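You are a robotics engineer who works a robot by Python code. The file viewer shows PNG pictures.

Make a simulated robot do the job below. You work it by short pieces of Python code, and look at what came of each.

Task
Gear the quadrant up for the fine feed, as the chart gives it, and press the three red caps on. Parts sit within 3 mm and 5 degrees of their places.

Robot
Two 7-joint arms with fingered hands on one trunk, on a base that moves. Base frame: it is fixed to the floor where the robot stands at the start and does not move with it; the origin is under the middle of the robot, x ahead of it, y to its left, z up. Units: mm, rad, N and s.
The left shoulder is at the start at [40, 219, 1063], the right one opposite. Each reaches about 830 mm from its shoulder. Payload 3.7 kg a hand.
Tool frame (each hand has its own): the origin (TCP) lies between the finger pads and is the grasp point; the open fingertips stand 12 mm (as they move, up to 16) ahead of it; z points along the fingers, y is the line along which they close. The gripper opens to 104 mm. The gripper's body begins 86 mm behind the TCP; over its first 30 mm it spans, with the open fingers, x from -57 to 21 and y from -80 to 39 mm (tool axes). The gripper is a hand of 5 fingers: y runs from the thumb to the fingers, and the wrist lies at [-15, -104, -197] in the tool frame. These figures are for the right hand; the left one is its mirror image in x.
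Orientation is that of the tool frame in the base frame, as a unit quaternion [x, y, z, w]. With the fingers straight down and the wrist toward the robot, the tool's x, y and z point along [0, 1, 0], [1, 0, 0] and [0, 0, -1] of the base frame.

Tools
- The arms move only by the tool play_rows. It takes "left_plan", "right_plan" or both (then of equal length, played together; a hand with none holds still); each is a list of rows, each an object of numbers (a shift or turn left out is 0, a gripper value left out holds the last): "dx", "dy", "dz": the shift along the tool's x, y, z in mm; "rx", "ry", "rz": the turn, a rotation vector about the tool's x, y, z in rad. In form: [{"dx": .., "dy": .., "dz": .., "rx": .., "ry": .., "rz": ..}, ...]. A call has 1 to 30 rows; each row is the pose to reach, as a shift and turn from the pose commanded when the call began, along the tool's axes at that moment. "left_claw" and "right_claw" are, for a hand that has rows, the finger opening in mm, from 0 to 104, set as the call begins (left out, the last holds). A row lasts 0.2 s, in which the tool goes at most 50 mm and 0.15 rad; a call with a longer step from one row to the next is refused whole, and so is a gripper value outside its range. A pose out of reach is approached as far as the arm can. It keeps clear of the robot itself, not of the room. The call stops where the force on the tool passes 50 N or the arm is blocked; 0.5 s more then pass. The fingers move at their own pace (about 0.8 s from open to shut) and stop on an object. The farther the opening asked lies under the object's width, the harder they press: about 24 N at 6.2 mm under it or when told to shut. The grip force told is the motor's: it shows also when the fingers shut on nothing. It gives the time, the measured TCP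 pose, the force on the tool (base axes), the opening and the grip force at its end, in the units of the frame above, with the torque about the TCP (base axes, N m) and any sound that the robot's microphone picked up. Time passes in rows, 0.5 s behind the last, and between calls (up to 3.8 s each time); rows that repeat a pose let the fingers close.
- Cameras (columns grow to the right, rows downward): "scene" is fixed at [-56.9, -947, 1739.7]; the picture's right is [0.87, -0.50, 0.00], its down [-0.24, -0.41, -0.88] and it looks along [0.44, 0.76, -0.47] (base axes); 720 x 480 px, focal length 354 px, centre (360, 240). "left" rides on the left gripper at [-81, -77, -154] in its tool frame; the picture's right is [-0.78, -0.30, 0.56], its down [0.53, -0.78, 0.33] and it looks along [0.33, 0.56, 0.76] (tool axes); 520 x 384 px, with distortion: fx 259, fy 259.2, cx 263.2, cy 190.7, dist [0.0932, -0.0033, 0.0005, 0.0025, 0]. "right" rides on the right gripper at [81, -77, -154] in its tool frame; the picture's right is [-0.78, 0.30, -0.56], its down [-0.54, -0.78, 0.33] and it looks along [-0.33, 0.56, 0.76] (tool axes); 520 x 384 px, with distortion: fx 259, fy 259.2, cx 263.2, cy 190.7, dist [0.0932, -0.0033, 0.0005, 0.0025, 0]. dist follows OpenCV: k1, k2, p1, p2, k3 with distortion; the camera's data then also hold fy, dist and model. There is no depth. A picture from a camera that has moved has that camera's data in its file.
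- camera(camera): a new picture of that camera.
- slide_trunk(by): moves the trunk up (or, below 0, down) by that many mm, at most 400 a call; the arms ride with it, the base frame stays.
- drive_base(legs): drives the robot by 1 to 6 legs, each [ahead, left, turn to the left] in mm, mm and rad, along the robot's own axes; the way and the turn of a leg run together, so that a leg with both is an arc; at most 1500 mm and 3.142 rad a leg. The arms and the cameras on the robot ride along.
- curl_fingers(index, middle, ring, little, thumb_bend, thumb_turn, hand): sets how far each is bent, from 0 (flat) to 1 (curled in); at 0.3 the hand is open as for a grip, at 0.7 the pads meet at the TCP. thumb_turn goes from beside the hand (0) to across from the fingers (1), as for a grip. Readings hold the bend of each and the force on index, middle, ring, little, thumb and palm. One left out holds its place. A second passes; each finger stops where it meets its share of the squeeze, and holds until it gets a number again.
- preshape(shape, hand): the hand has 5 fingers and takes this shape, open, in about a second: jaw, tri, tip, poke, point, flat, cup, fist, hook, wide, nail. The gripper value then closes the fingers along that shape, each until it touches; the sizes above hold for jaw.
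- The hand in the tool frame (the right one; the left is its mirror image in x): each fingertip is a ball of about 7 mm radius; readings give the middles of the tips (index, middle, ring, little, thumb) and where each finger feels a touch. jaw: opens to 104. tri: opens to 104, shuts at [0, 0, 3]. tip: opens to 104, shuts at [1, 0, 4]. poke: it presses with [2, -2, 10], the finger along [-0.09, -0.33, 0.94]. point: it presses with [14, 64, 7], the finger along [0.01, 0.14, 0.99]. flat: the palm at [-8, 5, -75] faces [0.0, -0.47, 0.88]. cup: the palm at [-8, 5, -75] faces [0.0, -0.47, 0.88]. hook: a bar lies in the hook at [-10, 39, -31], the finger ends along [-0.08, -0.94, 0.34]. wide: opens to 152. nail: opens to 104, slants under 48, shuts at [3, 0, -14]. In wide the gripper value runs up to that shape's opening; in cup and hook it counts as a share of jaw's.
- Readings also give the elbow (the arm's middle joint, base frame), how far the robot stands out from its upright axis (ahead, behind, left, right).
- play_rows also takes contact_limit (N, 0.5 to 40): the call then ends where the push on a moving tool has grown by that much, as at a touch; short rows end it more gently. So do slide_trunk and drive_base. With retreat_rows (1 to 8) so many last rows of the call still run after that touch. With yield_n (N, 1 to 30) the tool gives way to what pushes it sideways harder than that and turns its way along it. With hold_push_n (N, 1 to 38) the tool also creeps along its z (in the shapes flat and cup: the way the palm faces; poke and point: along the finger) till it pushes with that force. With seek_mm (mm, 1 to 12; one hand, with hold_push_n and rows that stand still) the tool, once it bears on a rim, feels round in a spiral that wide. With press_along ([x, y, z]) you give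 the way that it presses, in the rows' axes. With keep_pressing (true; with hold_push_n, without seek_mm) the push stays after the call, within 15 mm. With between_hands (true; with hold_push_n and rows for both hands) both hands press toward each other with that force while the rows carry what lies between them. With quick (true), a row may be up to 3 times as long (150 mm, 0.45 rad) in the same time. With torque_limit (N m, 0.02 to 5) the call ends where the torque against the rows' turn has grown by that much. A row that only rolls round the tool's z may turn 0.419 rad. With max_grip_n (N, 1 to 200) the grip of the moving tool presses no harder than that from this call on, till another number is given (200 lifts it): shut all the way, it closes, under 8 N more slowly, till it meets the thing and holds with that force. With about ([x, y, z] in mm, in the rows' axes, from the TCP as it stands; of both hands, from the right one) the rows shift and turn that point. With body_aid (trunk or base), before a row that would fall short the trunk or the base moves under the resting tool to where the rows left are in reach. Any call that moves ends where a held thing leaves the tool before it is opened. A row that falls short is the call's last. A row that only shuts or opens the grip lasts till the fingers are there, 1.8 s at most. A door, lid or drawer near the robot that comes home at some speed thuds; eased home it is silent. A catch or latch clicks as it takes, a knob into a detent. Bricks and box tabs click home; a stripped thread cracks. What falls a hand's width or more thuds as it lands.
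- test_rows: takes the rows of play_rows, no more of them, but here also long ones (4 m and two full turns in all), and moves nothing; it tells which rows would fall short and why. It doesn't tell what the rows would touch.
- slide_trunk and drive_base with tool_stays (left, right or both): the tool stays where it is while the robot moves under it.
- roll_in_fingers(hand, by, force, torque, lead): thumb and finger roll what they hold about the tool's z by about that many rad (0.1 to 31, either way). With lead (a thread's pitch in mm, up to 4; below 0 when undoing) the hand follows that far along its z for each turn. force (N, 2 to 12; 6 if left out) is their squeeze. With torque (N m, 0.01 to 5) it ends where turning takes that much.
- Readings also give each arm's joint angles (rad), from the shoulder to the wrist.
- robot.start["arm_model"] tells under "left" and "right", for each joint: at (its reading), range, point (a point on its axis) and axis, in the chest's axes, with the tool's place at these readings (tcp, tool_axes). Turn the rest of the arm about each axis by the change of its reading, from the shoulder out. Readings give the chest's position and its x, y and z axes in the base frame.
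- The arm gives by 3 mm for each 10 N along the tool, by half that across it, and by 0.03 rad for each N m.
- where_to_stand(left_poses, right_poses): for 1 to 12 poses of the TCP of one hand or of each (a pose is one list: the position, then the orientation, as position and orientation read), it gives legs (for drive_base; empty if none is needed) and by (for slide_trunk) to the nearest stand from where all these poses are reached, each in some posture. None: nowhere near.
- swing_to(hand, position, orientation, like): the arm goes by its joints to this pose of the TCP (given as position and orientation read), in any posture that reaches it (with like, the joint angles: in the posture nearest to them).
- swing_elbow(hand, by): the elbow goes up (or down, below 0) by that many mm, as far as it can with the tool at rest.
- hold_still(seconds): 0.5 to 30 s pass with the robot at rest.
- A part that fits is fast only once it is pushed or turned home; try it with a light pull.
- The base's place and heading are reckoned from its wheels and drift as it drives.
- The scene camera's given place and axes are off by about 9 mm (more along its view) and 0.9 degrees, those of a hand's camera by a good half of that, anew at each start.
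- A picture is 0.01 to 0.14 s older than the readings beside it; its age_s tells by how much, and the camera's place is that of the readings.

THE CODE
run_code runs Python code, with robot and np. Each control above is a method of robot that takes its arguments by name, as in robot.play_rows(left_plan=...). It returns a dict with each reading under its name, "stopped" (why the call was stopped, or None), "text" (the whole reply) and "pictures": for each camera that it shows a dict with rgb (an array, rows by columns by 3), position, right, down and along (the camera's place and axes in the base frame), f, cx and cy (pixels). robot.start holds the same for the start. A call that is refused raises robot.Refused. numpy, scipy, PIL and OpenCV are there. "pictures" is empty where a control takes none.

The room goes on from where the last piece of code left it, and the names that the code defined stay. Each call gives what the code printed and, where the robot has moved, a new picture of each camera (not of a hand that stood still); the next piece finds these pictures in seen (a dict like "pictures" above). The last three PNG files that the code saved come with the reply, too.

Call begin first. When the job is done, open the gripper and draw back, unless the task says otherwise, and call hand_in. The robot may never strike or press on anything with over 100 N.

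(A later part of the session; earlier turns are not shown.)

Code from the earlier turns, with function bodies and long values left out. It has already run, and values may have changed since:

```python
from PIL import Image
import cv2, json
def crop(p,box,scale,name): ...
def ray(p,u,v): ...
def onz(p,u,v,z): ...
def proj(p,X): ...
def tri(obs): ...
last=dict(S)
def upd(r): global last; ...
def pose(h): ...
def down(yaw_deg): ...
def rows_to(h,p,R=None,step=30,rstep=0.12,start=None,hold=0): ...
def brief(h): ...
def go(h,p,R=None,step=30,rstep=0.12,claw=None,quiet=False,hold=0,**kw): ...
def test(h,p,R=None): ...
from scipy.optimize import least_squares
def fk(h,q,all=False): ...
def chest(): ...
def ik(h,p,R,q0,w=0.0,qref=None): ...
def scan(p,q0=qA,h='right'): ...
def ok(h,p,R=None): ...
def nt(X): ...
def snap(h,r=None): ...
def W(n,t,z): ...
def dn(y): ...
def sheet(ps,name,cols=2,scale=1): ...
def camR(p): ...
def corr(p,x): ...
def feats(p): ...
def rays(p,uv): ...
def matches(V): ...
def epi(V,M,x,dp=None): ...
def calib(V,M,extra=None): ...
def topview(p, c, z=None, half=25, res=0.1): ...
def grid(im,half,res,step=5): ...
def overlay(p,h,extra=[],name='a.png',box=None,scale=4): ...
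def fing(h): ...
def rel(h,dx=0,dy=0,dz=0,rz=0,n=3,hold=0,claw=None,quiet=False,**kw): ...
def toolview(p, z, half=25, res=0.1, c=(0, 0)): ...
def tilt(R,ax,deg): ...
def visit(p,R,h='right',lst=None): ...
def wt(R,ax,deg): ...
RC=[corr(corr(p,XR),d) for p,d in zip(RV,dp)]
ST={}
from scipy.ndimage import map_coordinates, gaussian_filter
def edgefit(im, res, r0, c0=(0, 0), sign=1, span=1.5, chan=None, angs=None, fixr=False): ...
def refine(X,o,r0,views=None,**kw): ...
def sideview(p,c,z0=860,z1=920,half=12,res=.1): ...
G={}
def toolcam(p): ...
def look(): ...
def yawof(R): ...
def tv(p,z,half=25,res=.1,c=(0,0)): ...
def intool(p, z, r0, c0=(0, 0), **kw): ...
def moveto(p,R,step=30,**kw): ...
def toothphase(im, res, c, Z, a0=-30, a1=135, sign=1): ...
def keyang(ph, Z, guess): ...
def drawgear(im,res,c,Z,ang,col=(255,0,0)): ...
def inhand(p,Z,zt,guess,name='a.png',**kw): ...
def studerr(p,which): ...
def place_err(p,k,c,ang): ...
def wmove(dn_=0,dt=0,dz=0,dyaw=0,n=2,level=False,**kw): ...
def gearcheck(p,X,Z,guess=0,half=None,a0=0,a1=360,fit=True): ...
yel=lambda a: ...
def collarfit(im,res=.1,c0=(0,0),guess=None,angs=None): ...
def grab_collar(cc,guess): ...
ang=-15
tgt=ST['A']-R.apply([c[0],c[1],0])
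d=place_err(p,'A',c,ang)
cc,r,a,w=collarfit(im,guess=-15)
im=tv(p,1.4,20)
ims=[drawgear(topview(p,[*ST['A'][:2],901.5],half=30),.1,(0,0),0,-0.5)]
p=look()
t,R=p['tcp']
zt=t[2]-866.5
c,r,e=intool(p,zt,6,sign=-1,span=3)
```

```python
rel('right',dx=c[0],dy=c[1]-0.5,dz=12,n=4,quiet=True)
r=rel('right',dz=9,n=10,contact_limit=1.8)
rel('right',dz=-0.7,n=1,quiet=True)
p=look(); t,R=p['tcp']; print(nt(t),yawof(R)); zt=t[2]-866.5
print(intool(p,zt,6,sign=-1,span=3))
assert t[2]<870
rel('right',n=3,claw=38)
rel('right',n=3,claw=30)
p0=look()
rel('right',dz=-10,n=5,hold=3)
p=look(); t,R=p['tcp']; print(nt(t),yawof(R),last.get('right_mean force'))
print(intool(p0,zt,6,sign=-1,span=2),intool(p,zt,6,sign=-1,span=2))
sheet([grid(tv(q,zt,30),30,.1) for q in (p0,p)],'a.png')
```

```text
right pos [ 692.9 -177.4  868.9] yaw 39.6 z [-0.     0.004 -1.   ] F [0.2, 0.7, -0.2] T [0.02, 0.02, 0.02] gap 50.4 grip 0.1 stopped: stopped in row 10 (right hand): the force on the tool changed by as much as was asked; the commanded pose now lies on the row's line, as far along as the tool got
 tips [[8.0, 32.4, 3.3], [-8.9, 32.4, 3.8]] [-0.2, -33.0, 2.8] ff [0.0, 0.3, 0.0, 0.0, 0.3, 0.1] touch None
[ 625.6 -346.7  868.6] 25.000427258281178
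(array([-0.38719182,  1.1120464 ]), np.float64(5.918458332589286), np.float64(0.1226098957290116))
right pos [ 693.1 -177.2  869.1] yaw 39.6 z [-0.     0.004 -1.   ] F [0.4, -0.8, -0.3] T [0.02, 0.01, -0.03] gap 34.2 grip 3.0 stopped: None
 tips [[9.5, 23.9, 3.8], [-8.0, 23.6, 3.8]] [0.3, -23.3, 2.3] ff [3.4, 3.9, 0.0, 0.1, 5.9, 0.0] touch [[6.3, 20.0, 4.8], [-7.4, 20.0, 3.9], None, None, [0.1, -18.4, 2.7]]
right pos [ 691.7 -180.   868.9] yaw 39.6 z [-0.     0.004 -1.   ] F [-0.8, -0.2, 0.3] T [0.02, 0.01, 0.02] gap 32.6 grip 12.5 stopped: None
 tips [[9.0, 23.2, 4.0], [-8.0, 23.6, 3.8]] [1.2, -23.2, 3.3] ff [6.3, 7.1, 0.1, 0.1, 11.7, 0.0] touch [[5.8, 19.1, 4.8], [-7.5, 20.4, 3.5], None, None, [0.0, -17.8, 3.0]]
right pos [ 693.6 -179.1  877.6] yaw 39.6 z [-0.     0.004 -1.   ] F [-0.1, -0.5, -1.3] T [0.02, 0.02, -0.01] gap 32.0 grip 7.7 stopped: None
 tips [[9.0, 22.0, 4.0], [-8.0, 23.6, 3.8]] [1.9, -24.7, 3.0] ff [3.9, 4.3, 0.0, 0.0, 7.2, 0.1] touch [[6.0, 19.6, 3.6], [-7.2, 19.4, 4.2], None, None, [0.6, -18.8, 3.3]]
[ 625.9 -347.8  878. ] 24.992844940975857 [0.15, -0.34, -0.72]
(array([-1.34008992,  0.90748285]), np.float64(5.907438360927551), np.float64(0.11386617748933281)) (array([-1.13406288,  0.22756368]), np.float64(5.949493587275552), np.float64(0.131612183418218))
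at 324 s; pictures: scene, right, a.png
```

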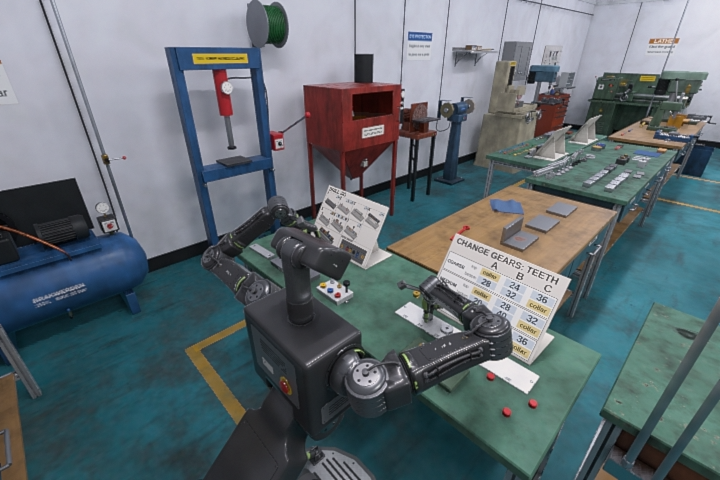

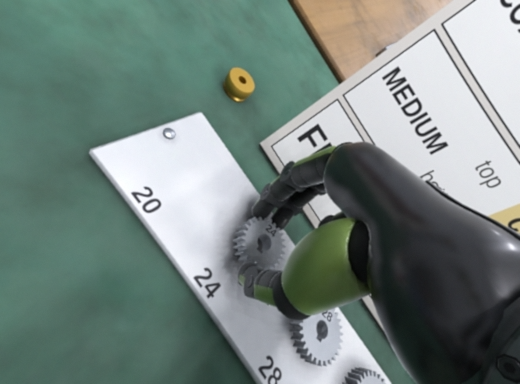

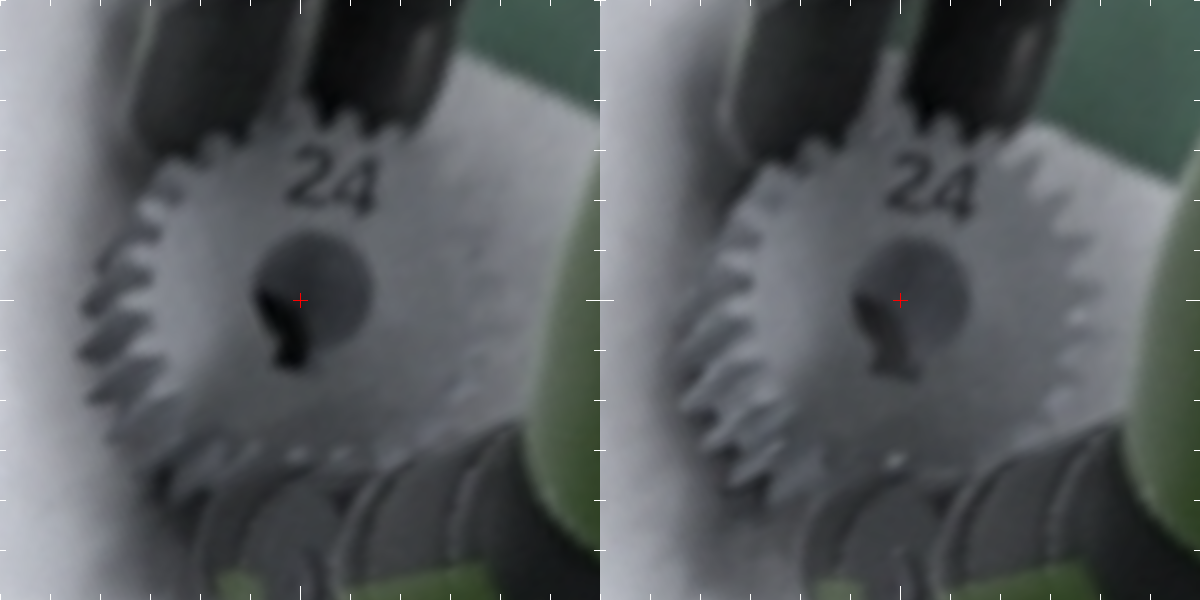

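```python
moveto(W(615,-350,950),dn(25),step=15,quiet=True)
moveto(W(480,-350,950),dn(12.5),step=20,quiet=True)
p=look(); fing('right')
c,ang=inhand(p,24,2.1,-13,a0=-40,a1=230)
R=dn(-0.5-ang); tgt=ST['B']-R.apply([c[0],c[1],0]); tgt[2]=950
moveto(tgt,R,step=20,quiet=True)
p=look(); d=place_err(p,'B',c,ang)
wmove(d[0]-0.5,d[1],931-p['tcp'][0][2],-0.5-(yawof(p['tcp'][1])+ang),n=4,level=True)
p=look(); d=place_err(p,'B',c,ang); print(studerr(p,[('A','top')]),intool(p,2.1,6,sign=-1,span=2))
```

```text
tips [[9.0, 22.0, 4.0], [-8.0, 23.6, 3.8]] [1.9, -24.7, 3.0] ff [4.0, 4.3, 0.0, 0.0, 7.1, 0.0] touch None
centre [-1.04  0.17] r 5.90 e 0.13 key -12.20 amp 8.3
z 950.8  need dn -0.32 dt -2.27  key now -0.72  tilt [-0.12 -0.29]
right pos [ 573.  -354.4  930.5] yaw 26.6 z [ 0.001  0.002 -1.   ] F [0.2, -0.3, 0.3] T [0.02, 0.0, 0.01] gap 33.2 grip 10.4 stopped: None
 tips [[8.9, 21.2, 4.5], [-9.1, 23.5, 3.7]] [1.3, -24.0, 3.0] ff [5.6, 5.5, 0.1, 0.0, 9.5, 0.0] touch [[5.8, 19.3, 4.0], [-5.3, 20.3, 3.8], None, None, [1.0, -18.0, 2.5]]
z 930.7  need dn -0.48 dt -0.07  key now -0.22  tilt [0.17 0.04]
[('A', 'top', 'dn -0.68 dt 0.61 e 0.20')] (array([-1.15071121,  0.53078131]), np.float64(5.8626830617836845), np.float64(0.1412337220087605))
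at 331 s; pictures: scene, right, a.png
```

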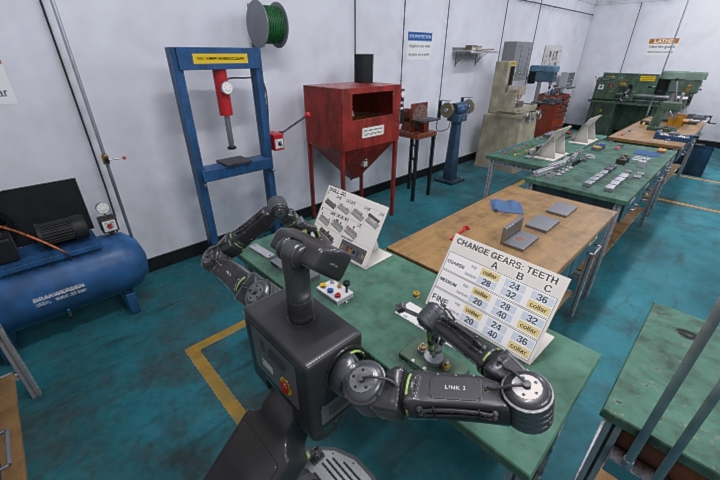

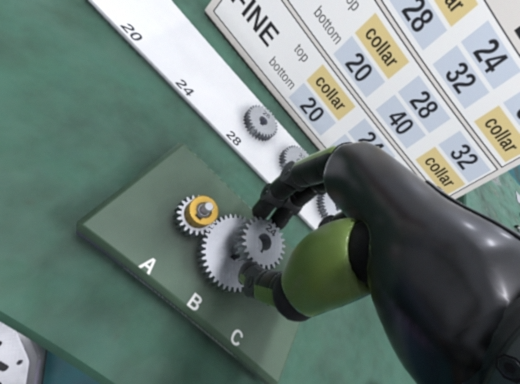

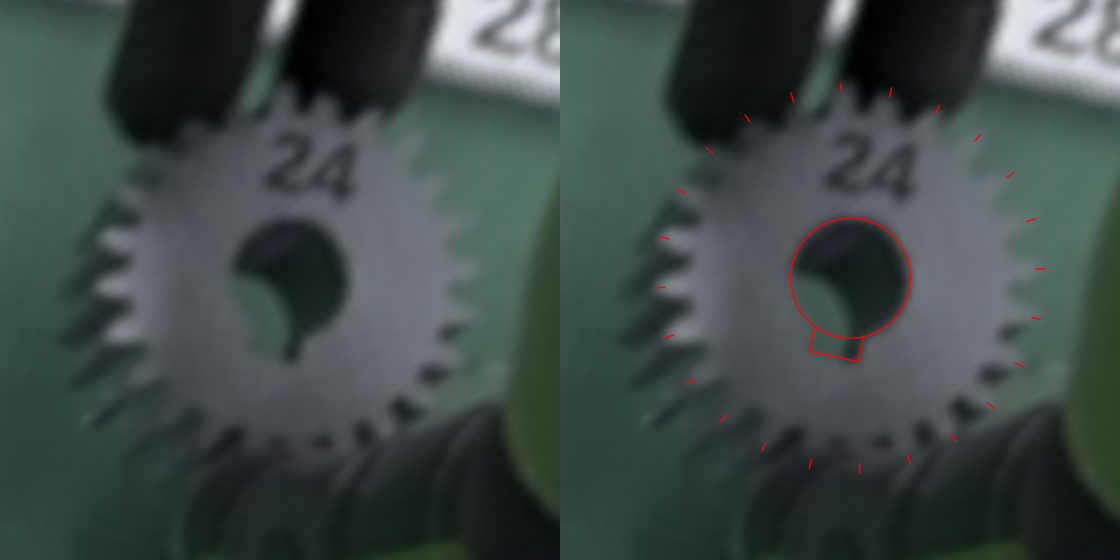

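```python
wmove(-1.2,0.3,-11,0,n=6,contact_limit=3)
p=look(); place_err(p,'B',c,ang)
if not last['stopped']:
    wmove(0,0,-21,n=21,contact_limit=3)
    p=look(); place_err(p,'B',c,ang)
Image.fromarray(tv(p,2.1,45,c=(15,0))).save('a.png')
```

```text
right pos [ 572.4 -353.8  920.5] yaw 26.6 z [ 0.001  0.002 -1.   ] F [-0.1, -0.1, -0.9] T [0.05, -0.01, 0.0] gap 31.7 grip 6.1 stopped: None
 tips [[7.8, 23.0, 3.8], [-9.1, 23.5, 3.7]] [-0.1, -23.8, 3.5] ff [4.3, 5.1, 0.0, 0.1, 7.6, 0.0] touch [[5.4, 19.3, 3.7], [-5.9, 19.6, 4.5], None, None, [0.3, -19.1, 2.9]]
z 920.0  need dn 0.85 dt -0.05  key now -0.26  tilt [0.11 0.06]
right pos [ 571.6 -353.4  905.5] yaw 26.6 z [ 0.001  0.002 -1.   ] F [0.4, 0.5, 0.4] T [0.02, 0.02, 0.0] gap 32.2 grip 9.3 stopped: stopped in row 18 (right hand): the force on the tool changed by as much as was asked; the commanded pose now lies on the row's line, as far along as the tool got
 tips [[9.0, 21.8, 4.4], [-7.4, 24.7, 4.0]] [0.6, -23.8, 3.4] ff [5.6, 6.0, 0.1, 0.1, 8.8, 0.1] touch [[6.0, 19.3, 4.2], [-6.1, 19.9, 3.8], None, None, [0.4, -17.7, 3.4]]
z 904.9  need dn 1.24 dt -0.76  key now -0.22  tilt [0.14 0.06]
at 337 s; pictures: scene, right, a.png
```

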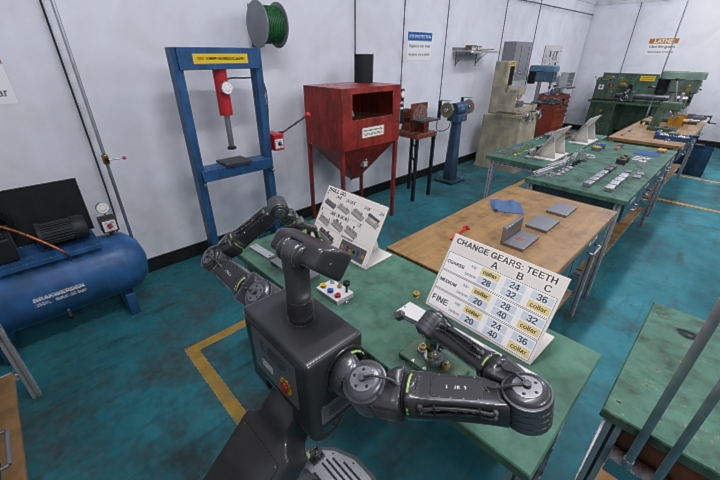

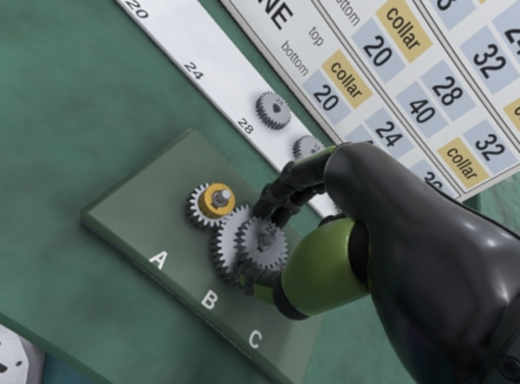

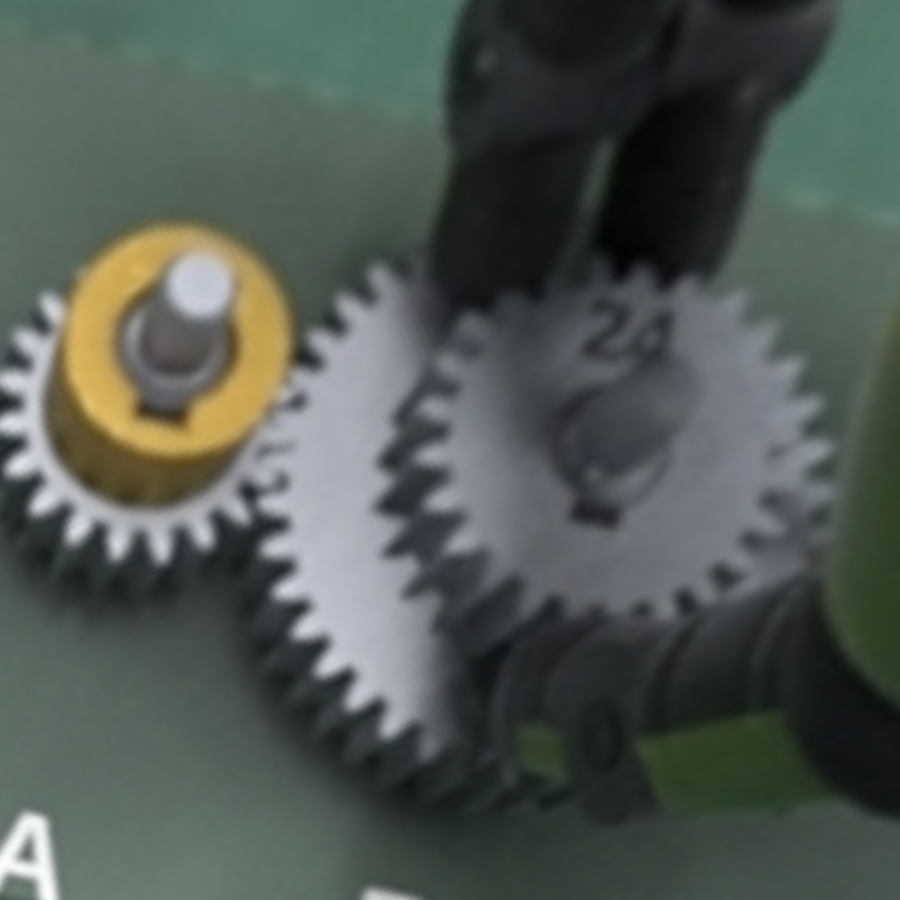

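```python
rel('right',n=3,claw=48,quiet=True)
wmove(0,0,45,n=5,quiet=True)
moveto(W(505,-555,955),dn(20),quiet=True,claw=70); p=look()
im=topview(p,[*ST['B'][:2],901.5],half=35)
c2,r,e=edgefit(im,.1,3.1,c0=(0,3),span=3); print(c2,r,e)
ph,amp=toothphase(im,.1,(0,0),24,0,360); a24=keyang(ph,24,0); print(a24,amp)
ims=[drawgear(im,.1,(0,0),24,a24)]
moveto(W(621.6,-579.5,945),dn(18),quiet=True)
moveto(W(621.6,-579.5,888),dn(18),step=12)
p=look(); t,R=p['tcp']; print(nt(t),yawof(R),R.inv().apply(G[36]-t))
zt=t[2]-866.5
c,r,e=intool(p,zt,6,sign=-1,span=3);print(c,r,e)
sheet(ims+[grid(tv(p,zt,35),35,.1)],'a.png')
```

```text
[-1.24536285  3.81254065] 3.076626572705981 0.09745250388737081
-0.42489969849879117 16.276016302139375
right pos [ 748.8 -402.8  887. ] yaw 32.6 z [ 0.001 -0.007 -1.   ] F [-0.4, -0.2, 0.6] T [-0.01, -0.02, 0.02] gap 70.3 grip 0.2 stopped: None
[ 622.3 -579.   886.8] 17.96443642886154 [-0.10155696 -0.73522868 20.8865952 ]
[ 0.74585526 -0.24079367] 5.910630546865821 0.12551709899608943
at 345 s; pictures: scene, right, a.png
```

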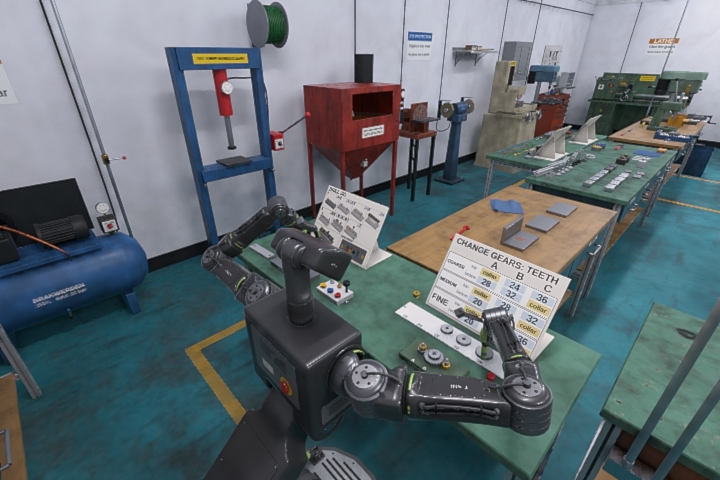

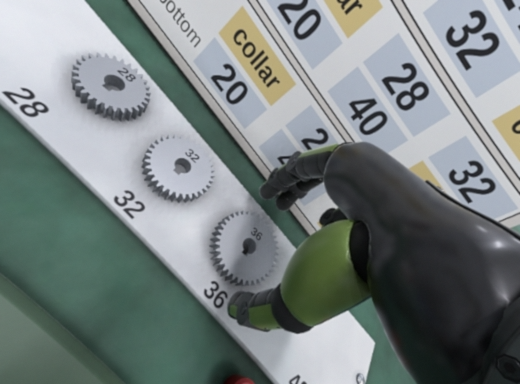

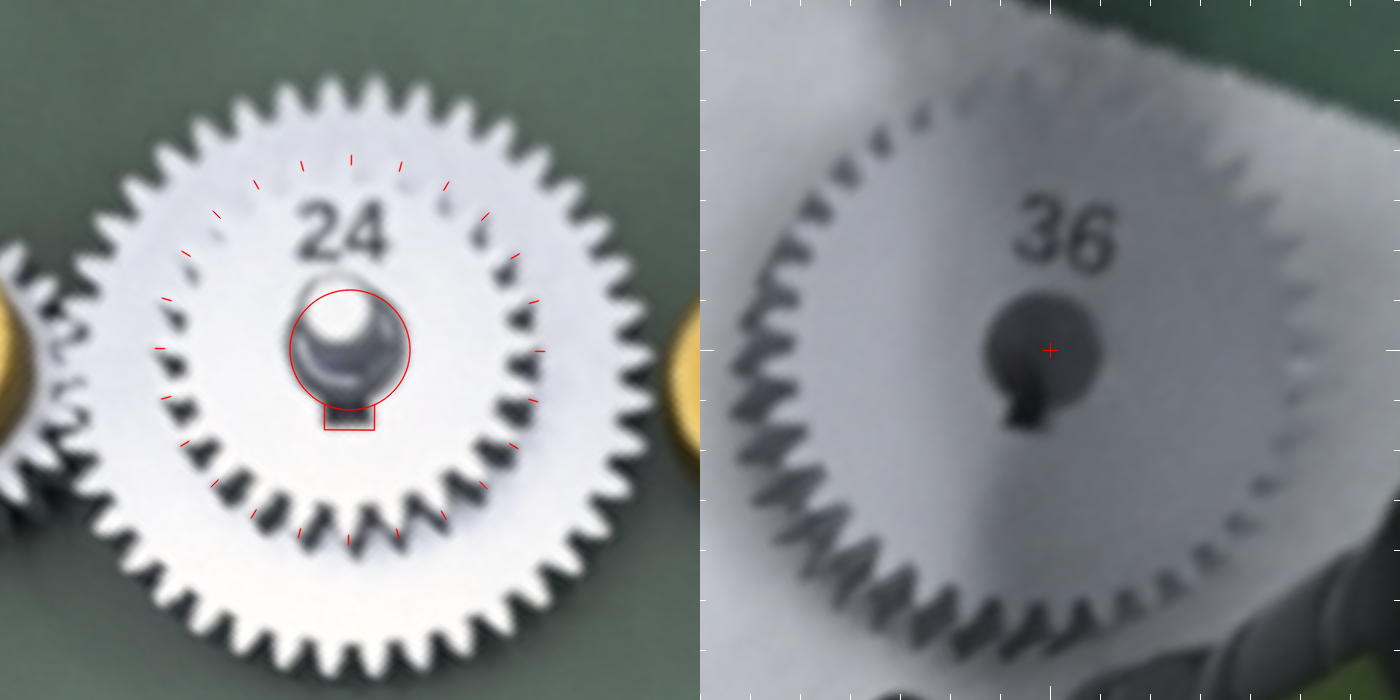

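```python
rel('right',dx=c[0]+0.5,dy=c[1]-0.3,dz=12,n=4,quiet=True)
r=rel('right',dz=9,n=10,contact_limit=1.8)
rel('right',dz=-0.9,n=1,quiet=True)
p=look(); t,R=p['tcp']; print(nt(t),yawof(R)); zt=t[2]-866.5
print(intool(p,zt,6,sign=-1,span=3))
assert t[2]<870
rel('right',n=3,claw=56)
rel('right',n=3,claw=46)
p0=look()
rel('right',dz=-10,n=5,hold=3)
p=look(); t,R=p['tcp']; print(nt(t),yawof(R),last.get('right_mean force'))
print(intool(p0,zt,6,sign=-1,span=2),intool(p,zt,6,sign=-1,span=2))
sheet([grid(tv(q,zt,35),35,.1) for q in (p0,p)],'a.png')
```

```text
right pos [ 747.2 -403.2  868.9] yaw 32.6 z [ 0.003 -0.006 -1.   ] F [0.2, -1.0, 1.3] T [0.02, -0.1, 0.0] gap 70.3 grip 0.0 stopped: None
 tips [[9.0, 42.1, 3.5], [-7.0, 42.1, 3.8]] [-0.2, -43.1, 3.0] ff [0.1, 1.2, 0.0, 0.0, 0.0, 0.0] touch [None, [-9.9, 41.9, 12.3], None, None, None]
[ 621.7 -578.4  868.2] 18.024773307426663
(array([-1.46010267, -0.24066863]), np.float64(5.905108099474054), np.float64(0.1012257556639331))
right pos [ 747.  -403.5  869. ] yaw 32.6 z [ 0.001 -0.007 -1.   ] F [-0.4, -0.2, 0.4] T [0.01, 0.02, -0.02] gap 56.7 grip 0.1 stopped: None
 tips [[8.4, 34.8, 3.6], [-8.7, 36.4, 3.6]] [0.2, -37.4, 2.8] ff [0.0, 0.2, 0.1, 0.0, 0.0, 0.0] touch None
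right pos [ 747.1 -403.2  869. ] yaw 32.6 z [ 0.001 -0.007 -1.   ] F [1.3, -0.3, -0.5] T [-0.02, 0.0, 0.01] gap 48.8 grip 7.3 stopped: None
 tips [[9.2, 32.4, 4.7], [-8.7, 32.5, 3.7]] [0.0, -33.5, 3.6] ff [4.3, 5.3, 0.0, 0.0, 9.0, 0.1] touch [[7.8, 26.5, 4.6], [-8.9, 27.5, 3.5], None, None, [-0.7, -28.2, 3.4]]
right pos [ 747.9 -403.3  879.9] yaw 32.6 z [ 0.001 -0.007 -1.   ] F [-0.3, 0.8, -1.5] T [0.0, 0.02, -0.02] gap 49.1 grip 11.3 stopped: None
 tips [[9.2, 32.4, 4.7], [-8.7, 32.5, 3.7]] [0.0, -33.5, 3.6] ff [5.1, 6.2, 0.0, 0.0, 11.5, 0.0] touch [[9.1, 27.3, 3.8], [-7.8, 28.2, 4.1], None, None, [-0.3, -28.4, 3.3]]
[ 621.9 -579.1  879.1] 17.959357708989838 [0.03, 0.03, -1.58]
(array([-1.4924242 ,  0.23243413]), np.float64(5.901476277233453), np.float64(0.07859666583034697)) (array([-1.09207015,  0.1958003 ]), np.float64(5.908335859871099), np.float64(0.12266176790382))
at 354 s; pictures: scene, right, a.png
```

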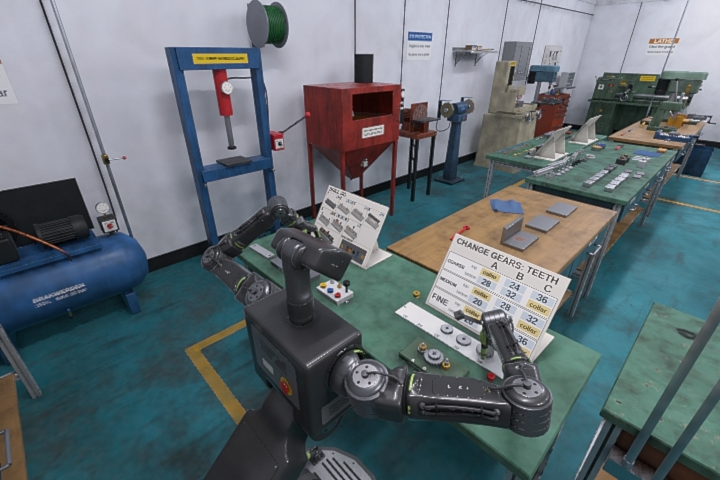

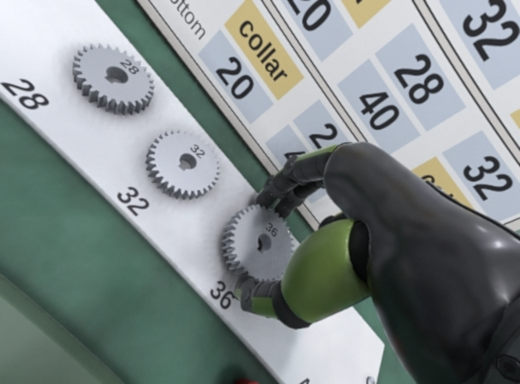

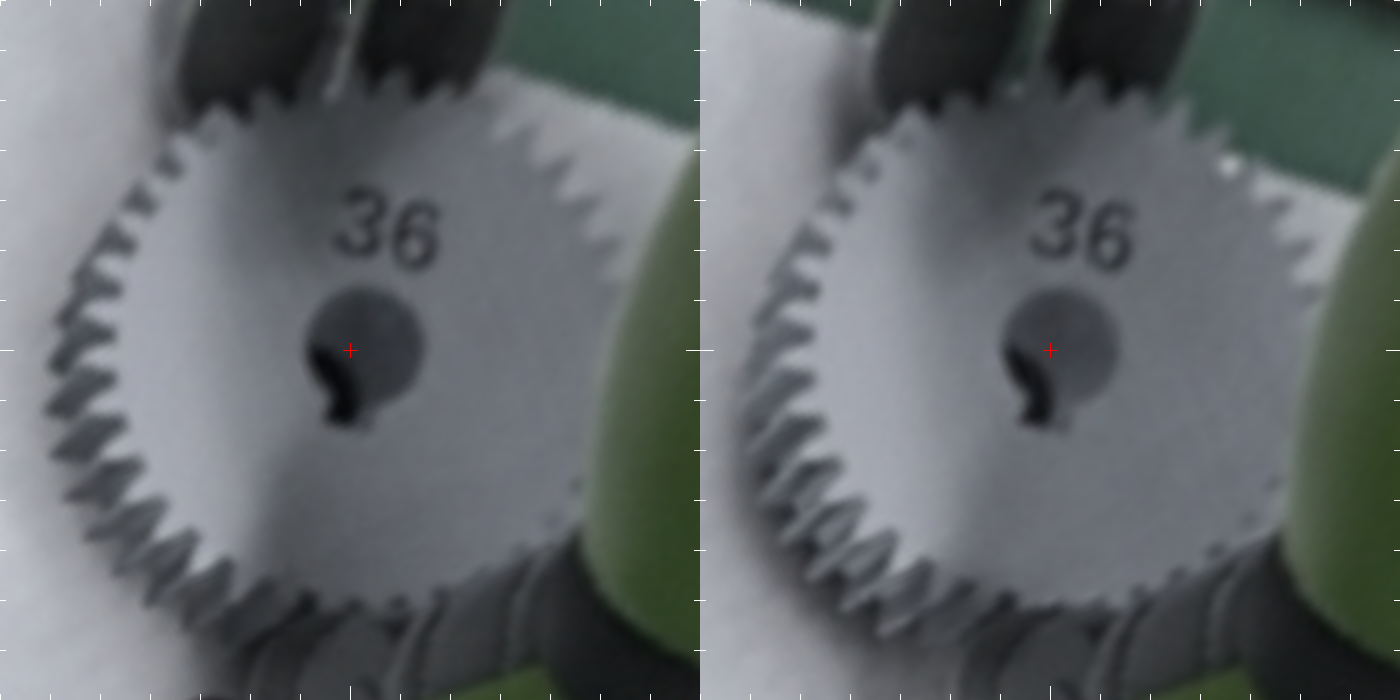

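```python
moveto(W(610,-579,950),dn(18),step=15,quiet=True)
moveto(W(465.3,-531.7,950),dn(11),step=18,quiet=True)
p=look(); fing('right')
c,ang=inhand(p,36,2.0,-11,a0=25,a1=220)
d=place_err(p,'C',c,ang)
wmove(d[0]-0.7,d[1]+0.2,931-p['tcp'][0][2],-0.5-(yawof(p['tcp'][1])+ang),n=4,level=True)
p=look(); d=place_err(p,'C',c,ang); print(studerr(p,[('A','top'),('B','top')]),intool(p,2.0,6,sign=-1,span=2))
```

```text
tips [[9.2, 32.4, 4.7], [-9.5, 31.9, 4.1]] [0.0, -33.5, 3.6] ff [5.0, 6.2, 0.1, 0.0, 11.7, 0.0] touch None
centre [-1.41  0.03] r 5.87 e 0.09 key -13.35 amp 16.4
z 951.7  need dn 0.05 dt 0.20  key now -2.36  tilt [-0.07  0.32]
right pos [ 583.1 -396.8  931.4] yaw 27.3 z [-0.001 -0.002 -1.   ] F [-0.2, -0.2, -1.8] T [0.0, -0.01, -0.03] gap 48.9 grip 11.5 stopped: None
 tips [[8.1, 31.5, 3.8], [-8.6, 33.1, 4.3]] [0.0, -33.5, 3.6] ff [6.0, 6.9, 0.0, 0.0, 12.1, 0.1] touch [[6.9, 27.0, 4.1], [-8.0, 28.4, 3.6], None, None, [0.0, -27.7, 2.7]]
z 930.7  need dn 0.38 dt -0.94  key now -0.59  tilt [-0.06 -0.08]
[('A', 'top', 'dn -0.23 dt 0.34 e 0.14'), ('B', 'top', 'dn -0.18 dt 0.28 e 0.12')] (array([-1.38500725,  0.0381518 ]), np.float64(5.834486341814498), np.float64(0.10275040937880231))
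at 358 s; pictures: scene, right, a.png
```

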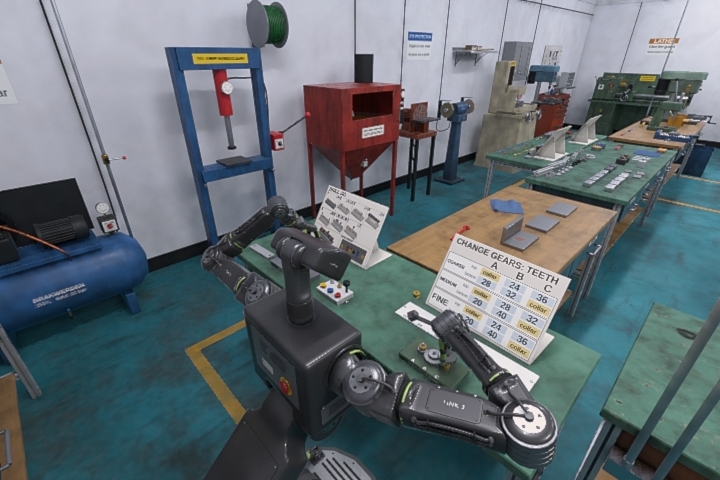

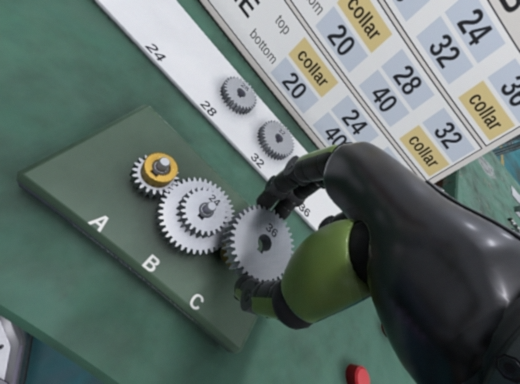

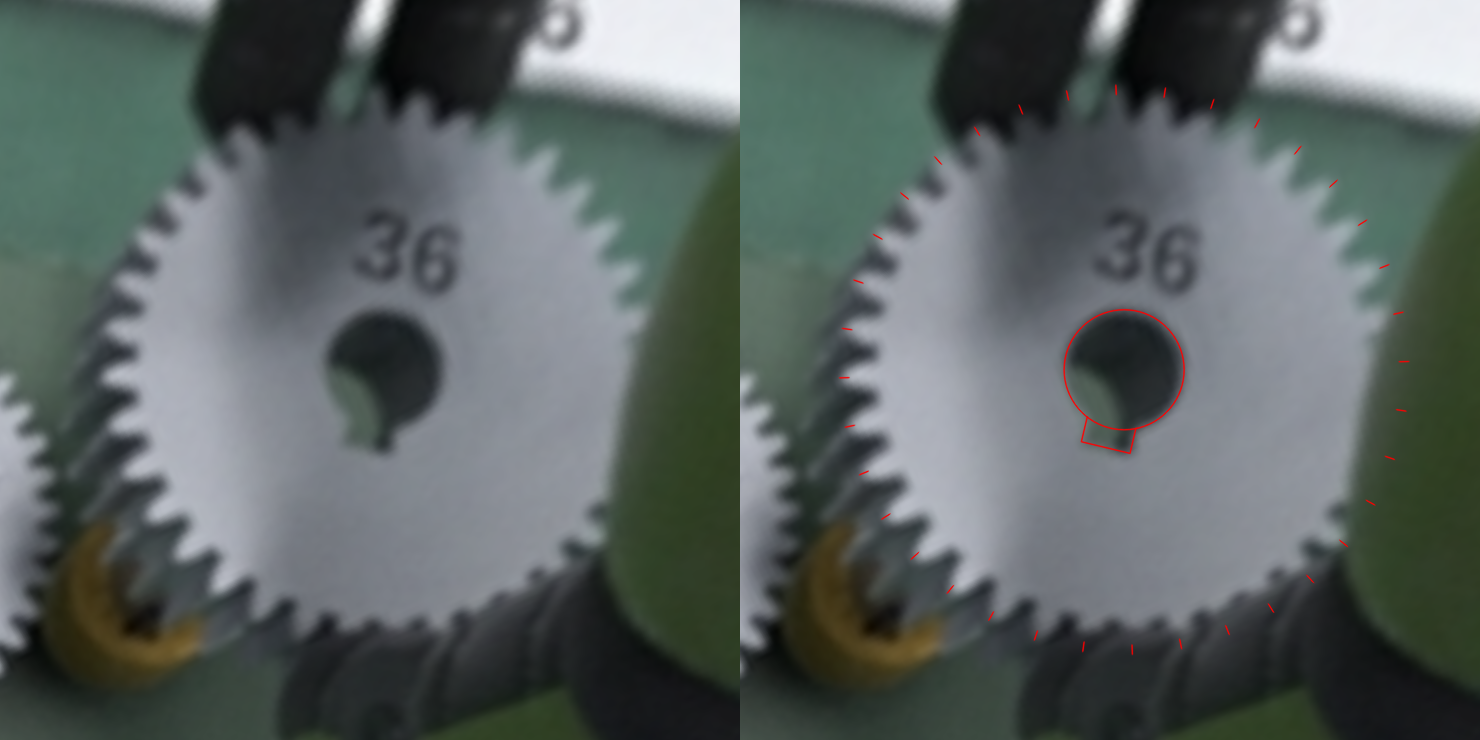

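```python
wmove(0.1,-0.7,-11,0,n=6,contact_limit=3)
p=look(); place_err(p,'C',c,ang); print(studerr(p,[('A','top'),('B','top')]))
if not last['stopped']:
    wmove(0,0,-21,n=24,contact_limit=3.5)
    p=look(); place_err(p,'C',c,ang)
Image.fromarray(tv(p,2.0,50,c=(20,0))).save('a.png')
```

```text
right pos [ 584.2 -398.3  919.6] yaw 27.3 z [-0.001 -0.002 -1.   ] F [-0.2, -0.3, -2.0] T [-0.01, 0.04, 0.0] gap 48.9 grip 11.0 stopped: None
 tips [[8.1, 31.5, 3.8], [-8.6, 33.1, 4.3]] [0.0, -33.5, 3.6] ff [6.1, 6.9, 0.1, 0.0, 12.2, 0.0] touch [[7.3, 26.9, 3.7], [-8.2, 28.1, 4.2], None, None, [0.1, -27.9, 3.0]]
z 919.2  need dn -0.10 dt 0.21  key now -0.61  tilt [-0.05 -0.08]
[('A', 'top', 'dn -0.32 dt -0.28 e 0.12'), ('B', 'top', 'dn -0.40 dt -0.17 e 0.13')]
right pos [ 584.  -397.9  905.2] yaw 27.3 z [-0.001 -0.002 -1.   ] F [-1.7, 0.4, -0.3] T [-0.01, 0.02, 0.01] gap 49.0 grip 11.8 stopped: stopped in row 20 (right hand): the force on the tool changed by as much as was asked; the commanded pose now lies on the row's line, as far along as the tool got
 tips [[8.4, 31.2, 4.1], [-9.0, 31.9, 4.1]] [0.0, -33.5, 3.6] ff [5.4, 6.1, 0.1, 0.0, 13.4, 0.0] touch [[7.3, 27.2, 3.9], [-9.3, 27.4, 3.7], None, None, [0.2, -28.4, 2.9]]
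z 905.1  need dn 0.11 dt 0.92  key now -0.65  tilt [-0.04 -0.1 ]
at 364 s; pictures: scene, right, a.png
```

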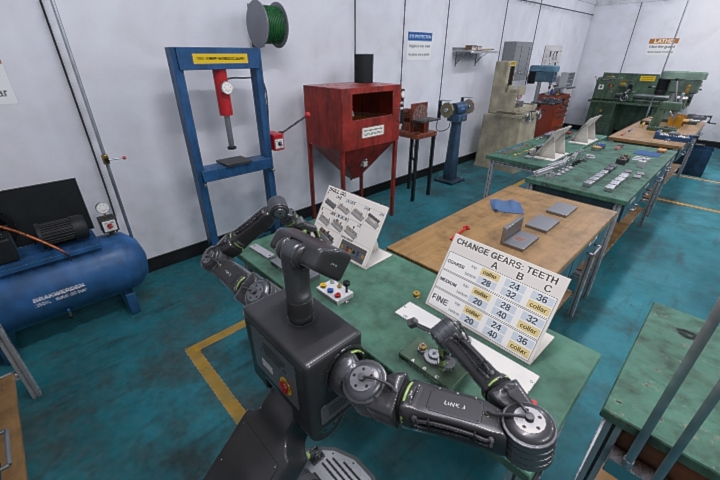

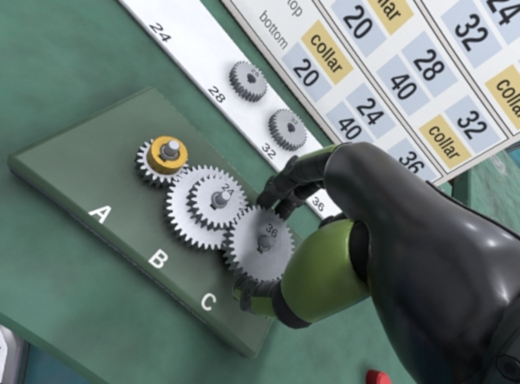

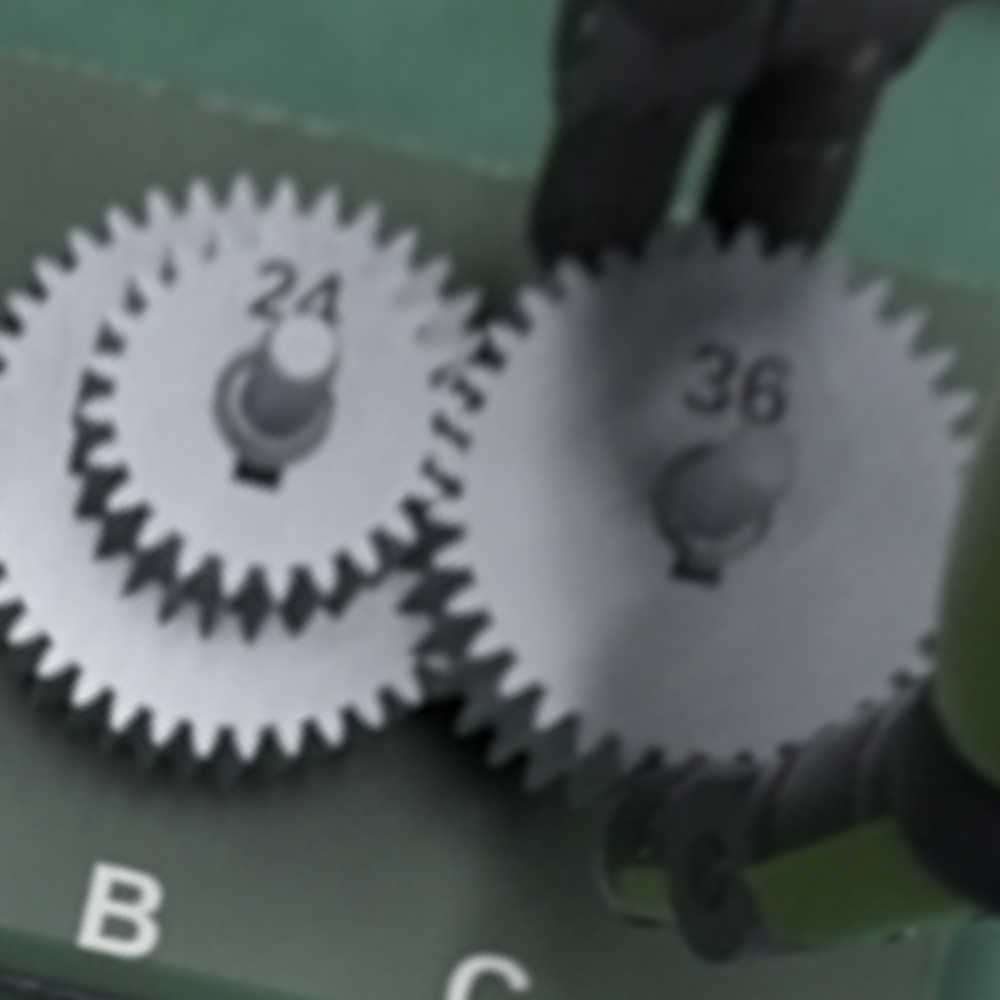

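```python
rel('right',n=3,claw=70,quiet=True)
wmove(0,0,45,n=5,quiet=True)
V=[]
for v in [(505,-590,955,20),(560,-700,930,25),(500,-790,930,40),(440,-740,930,20)]:
    moveto(W(*v[:3]),dn(v[3]),quiet=True,claw=38); V.append(look())
sheet(V,'a.png',2,1.3)
def redblobs(p):
    a=p['rgb'].astype(int); m=((a[...,0]-a[...,1]>50)&(a[...,0]-a[...,2]>40)).astype(np.uint8)
    n,l,s,cen=cv2.connectedComponentsWithStats(m); return [(cen[i],s[i,4]) for i in range(1,n) if s[i,4]>80]
for q in V: print([(nt(onz(q,*b,858)).tolist(),s) for b,s in redblobs(q)])
```

```text
[([551.2, -640.8, 858.0], np.int32(275)), ([547.7, -769.8, 858.0], np.int32(306))]
[([551.5, -639.9, 858.0], np.int32(523)), ([548.9, -770.2, 858.0], np.int32(483)), ([472.8, -727.9, 858.0], np.int32(731))]
[([552.0, -639.2, 858.0], np.int32(310)), ([470.3, -729.2, 858.0], np.int32(568)), ([547.8, -769.3, 858.0], np.int32(312))]
[([549.9, -641.3, 858.0], np.int32(284)), ([546.1, -776.2, 858.0], np.int32(83)), ([468.6, -730.9, 858.0], np.int32(366))]
at 373 s; pictures: scene, right, a.png
```

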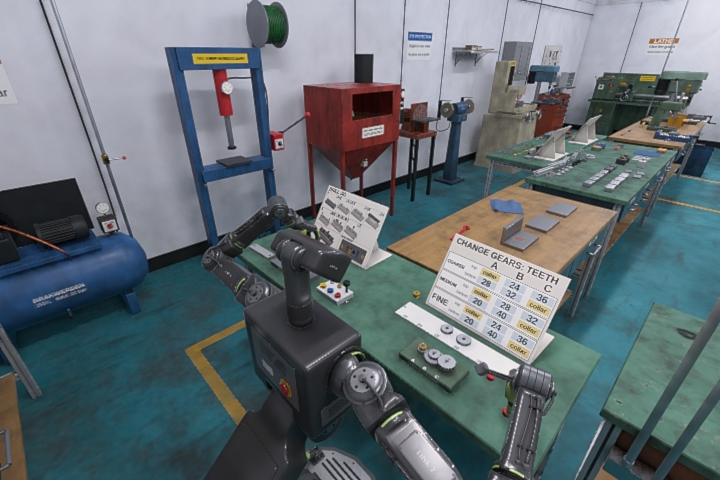

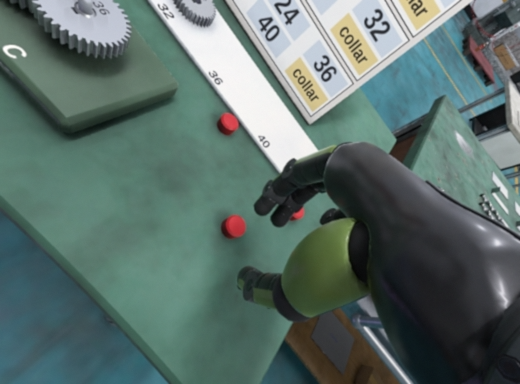

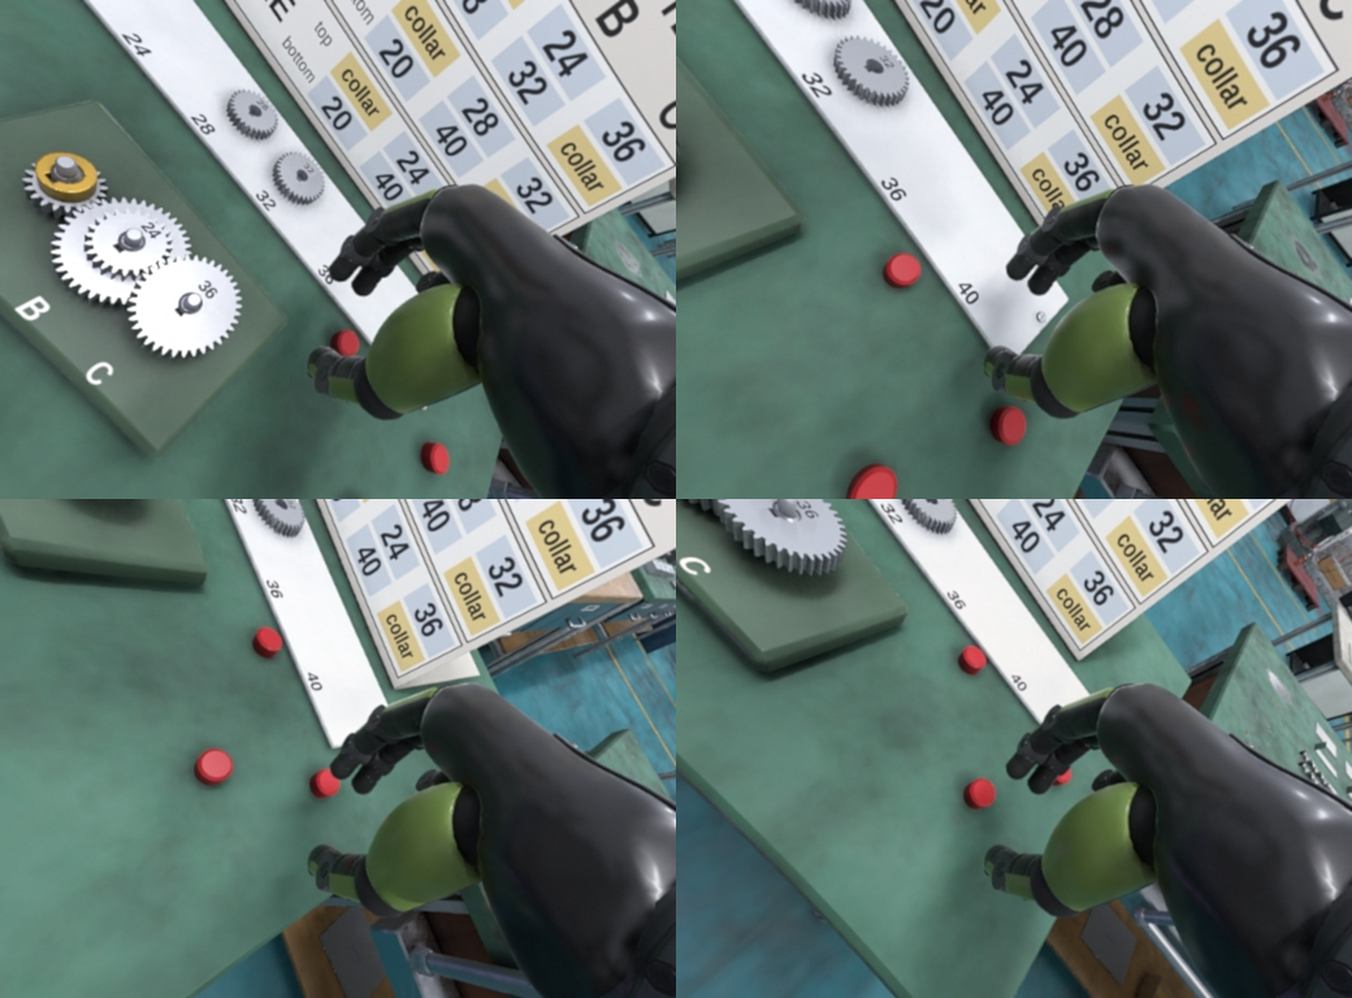

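```python
def redmask_pts(p,X,rad=20):
    # subpixel outline of red blob near X
    u,v=proj(p,X)[0]; a=p['rgb'].astype(float); s=(a[...,0]-a[...,1])/(a[...,0]+a[...,1]+1)
    pts=[]
    for th in np.radians(np.arange(0,360,8)):
        rr=np.arange(0,30,0.1); xs=u+rr*np.cos(th); ys=v+rr*np.sin(th)
        w=map_coordinates(a[...,0]-a[...,1],[ys,xs],order=1,mode='nearest')
        k=np.argmax(w<0)
        if k<20: continue
        lo=np.median(w[k+10:k+25]) if k+25<len(w) else -40; hi=np.median(w[max(0,k-30):k-18]) if k>30 else w[0]
        k=np.where(w[:k+5]>(lo+hi)/2)[0]
        if len(k): pts.append((xs[k.max()],ys[k.max()]))
    return np.array(pts)
def cylres(p,pts,x,y,r,z0,z1,ch=1.0):
    A=np.radians(np.arange(0,360,6)); ring=lambda rr,z:np.c_[x+rr*np.cos(A),y+rr*np.sin(A),np.full(len(A),z)]
    uv=proj(p,np.vstack([ring(r,z0),ring(r,z1-ch),ring(r-ch,z1)]))
    h=cv2.convexHull((uv*100).astype(np.float32))
    return np.array([cv2.pointPolygonTest(h,(float(a*100),float(b*100)),True)/100 for a,b in pts])
CAP={1:W(551,-640,857),2:W(548,-770,857),3:W(470,-729,857)}
use={1:[V[1],V[2],V[3],RC[10],RC[11],RC[0],RC[2]],2:[V[0],V[1],RC[10],RC[11]],3:[V[2],V[3],RC[11],RC[0]]}
for k in CAP:
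    PT=[(q,redmask_pts(q,CAP[k])) for q in use[k]]
    f=lambda z:np.concatenate([cylres(q,pt,z[0],z[1],z[2],z[4],z[3]) for q,pt in PT]+[[(z[4]-849.5)]])
    s=least_squares(f,[*CAP[k][:2],11,863,850],diff_step=None,x_scale=1,loss='soft_l1',f_scale=0.3,jac=lambda z:np.array([(f(z+e*0.05)-f(z-e*0.05))/0.1 for e in np.eye(5)]).T)
    CAP[k]=np.array([*s.x[:2],s.x[3]]); print(k,nt(CAP[k]),s.x[2:].round(2),np.median(abs(s.fun)))
sheet([grid(topview(q,CAP[k],half=20),20,.1) for k,q in ((1,V[1]),(2,V[1]),(3,V[2]))],'a.png',3)
crop(RC[6],(215,320,260,365),12,'b.png')
```

```text
1 [ 550.5 -639.7  863. ] [ 10.89 862.99 849.98] 0.3290777934933824
2 [ 547.3 -768.3  863. ] [ 10.92 862.95 850.03] 0.2896887194922325
3 [ 469.8 -729.4  862.3] [ 10.97 862.28 849.79] 0.4688876449042143
at 373 s; pictures: a.png, b.png
```

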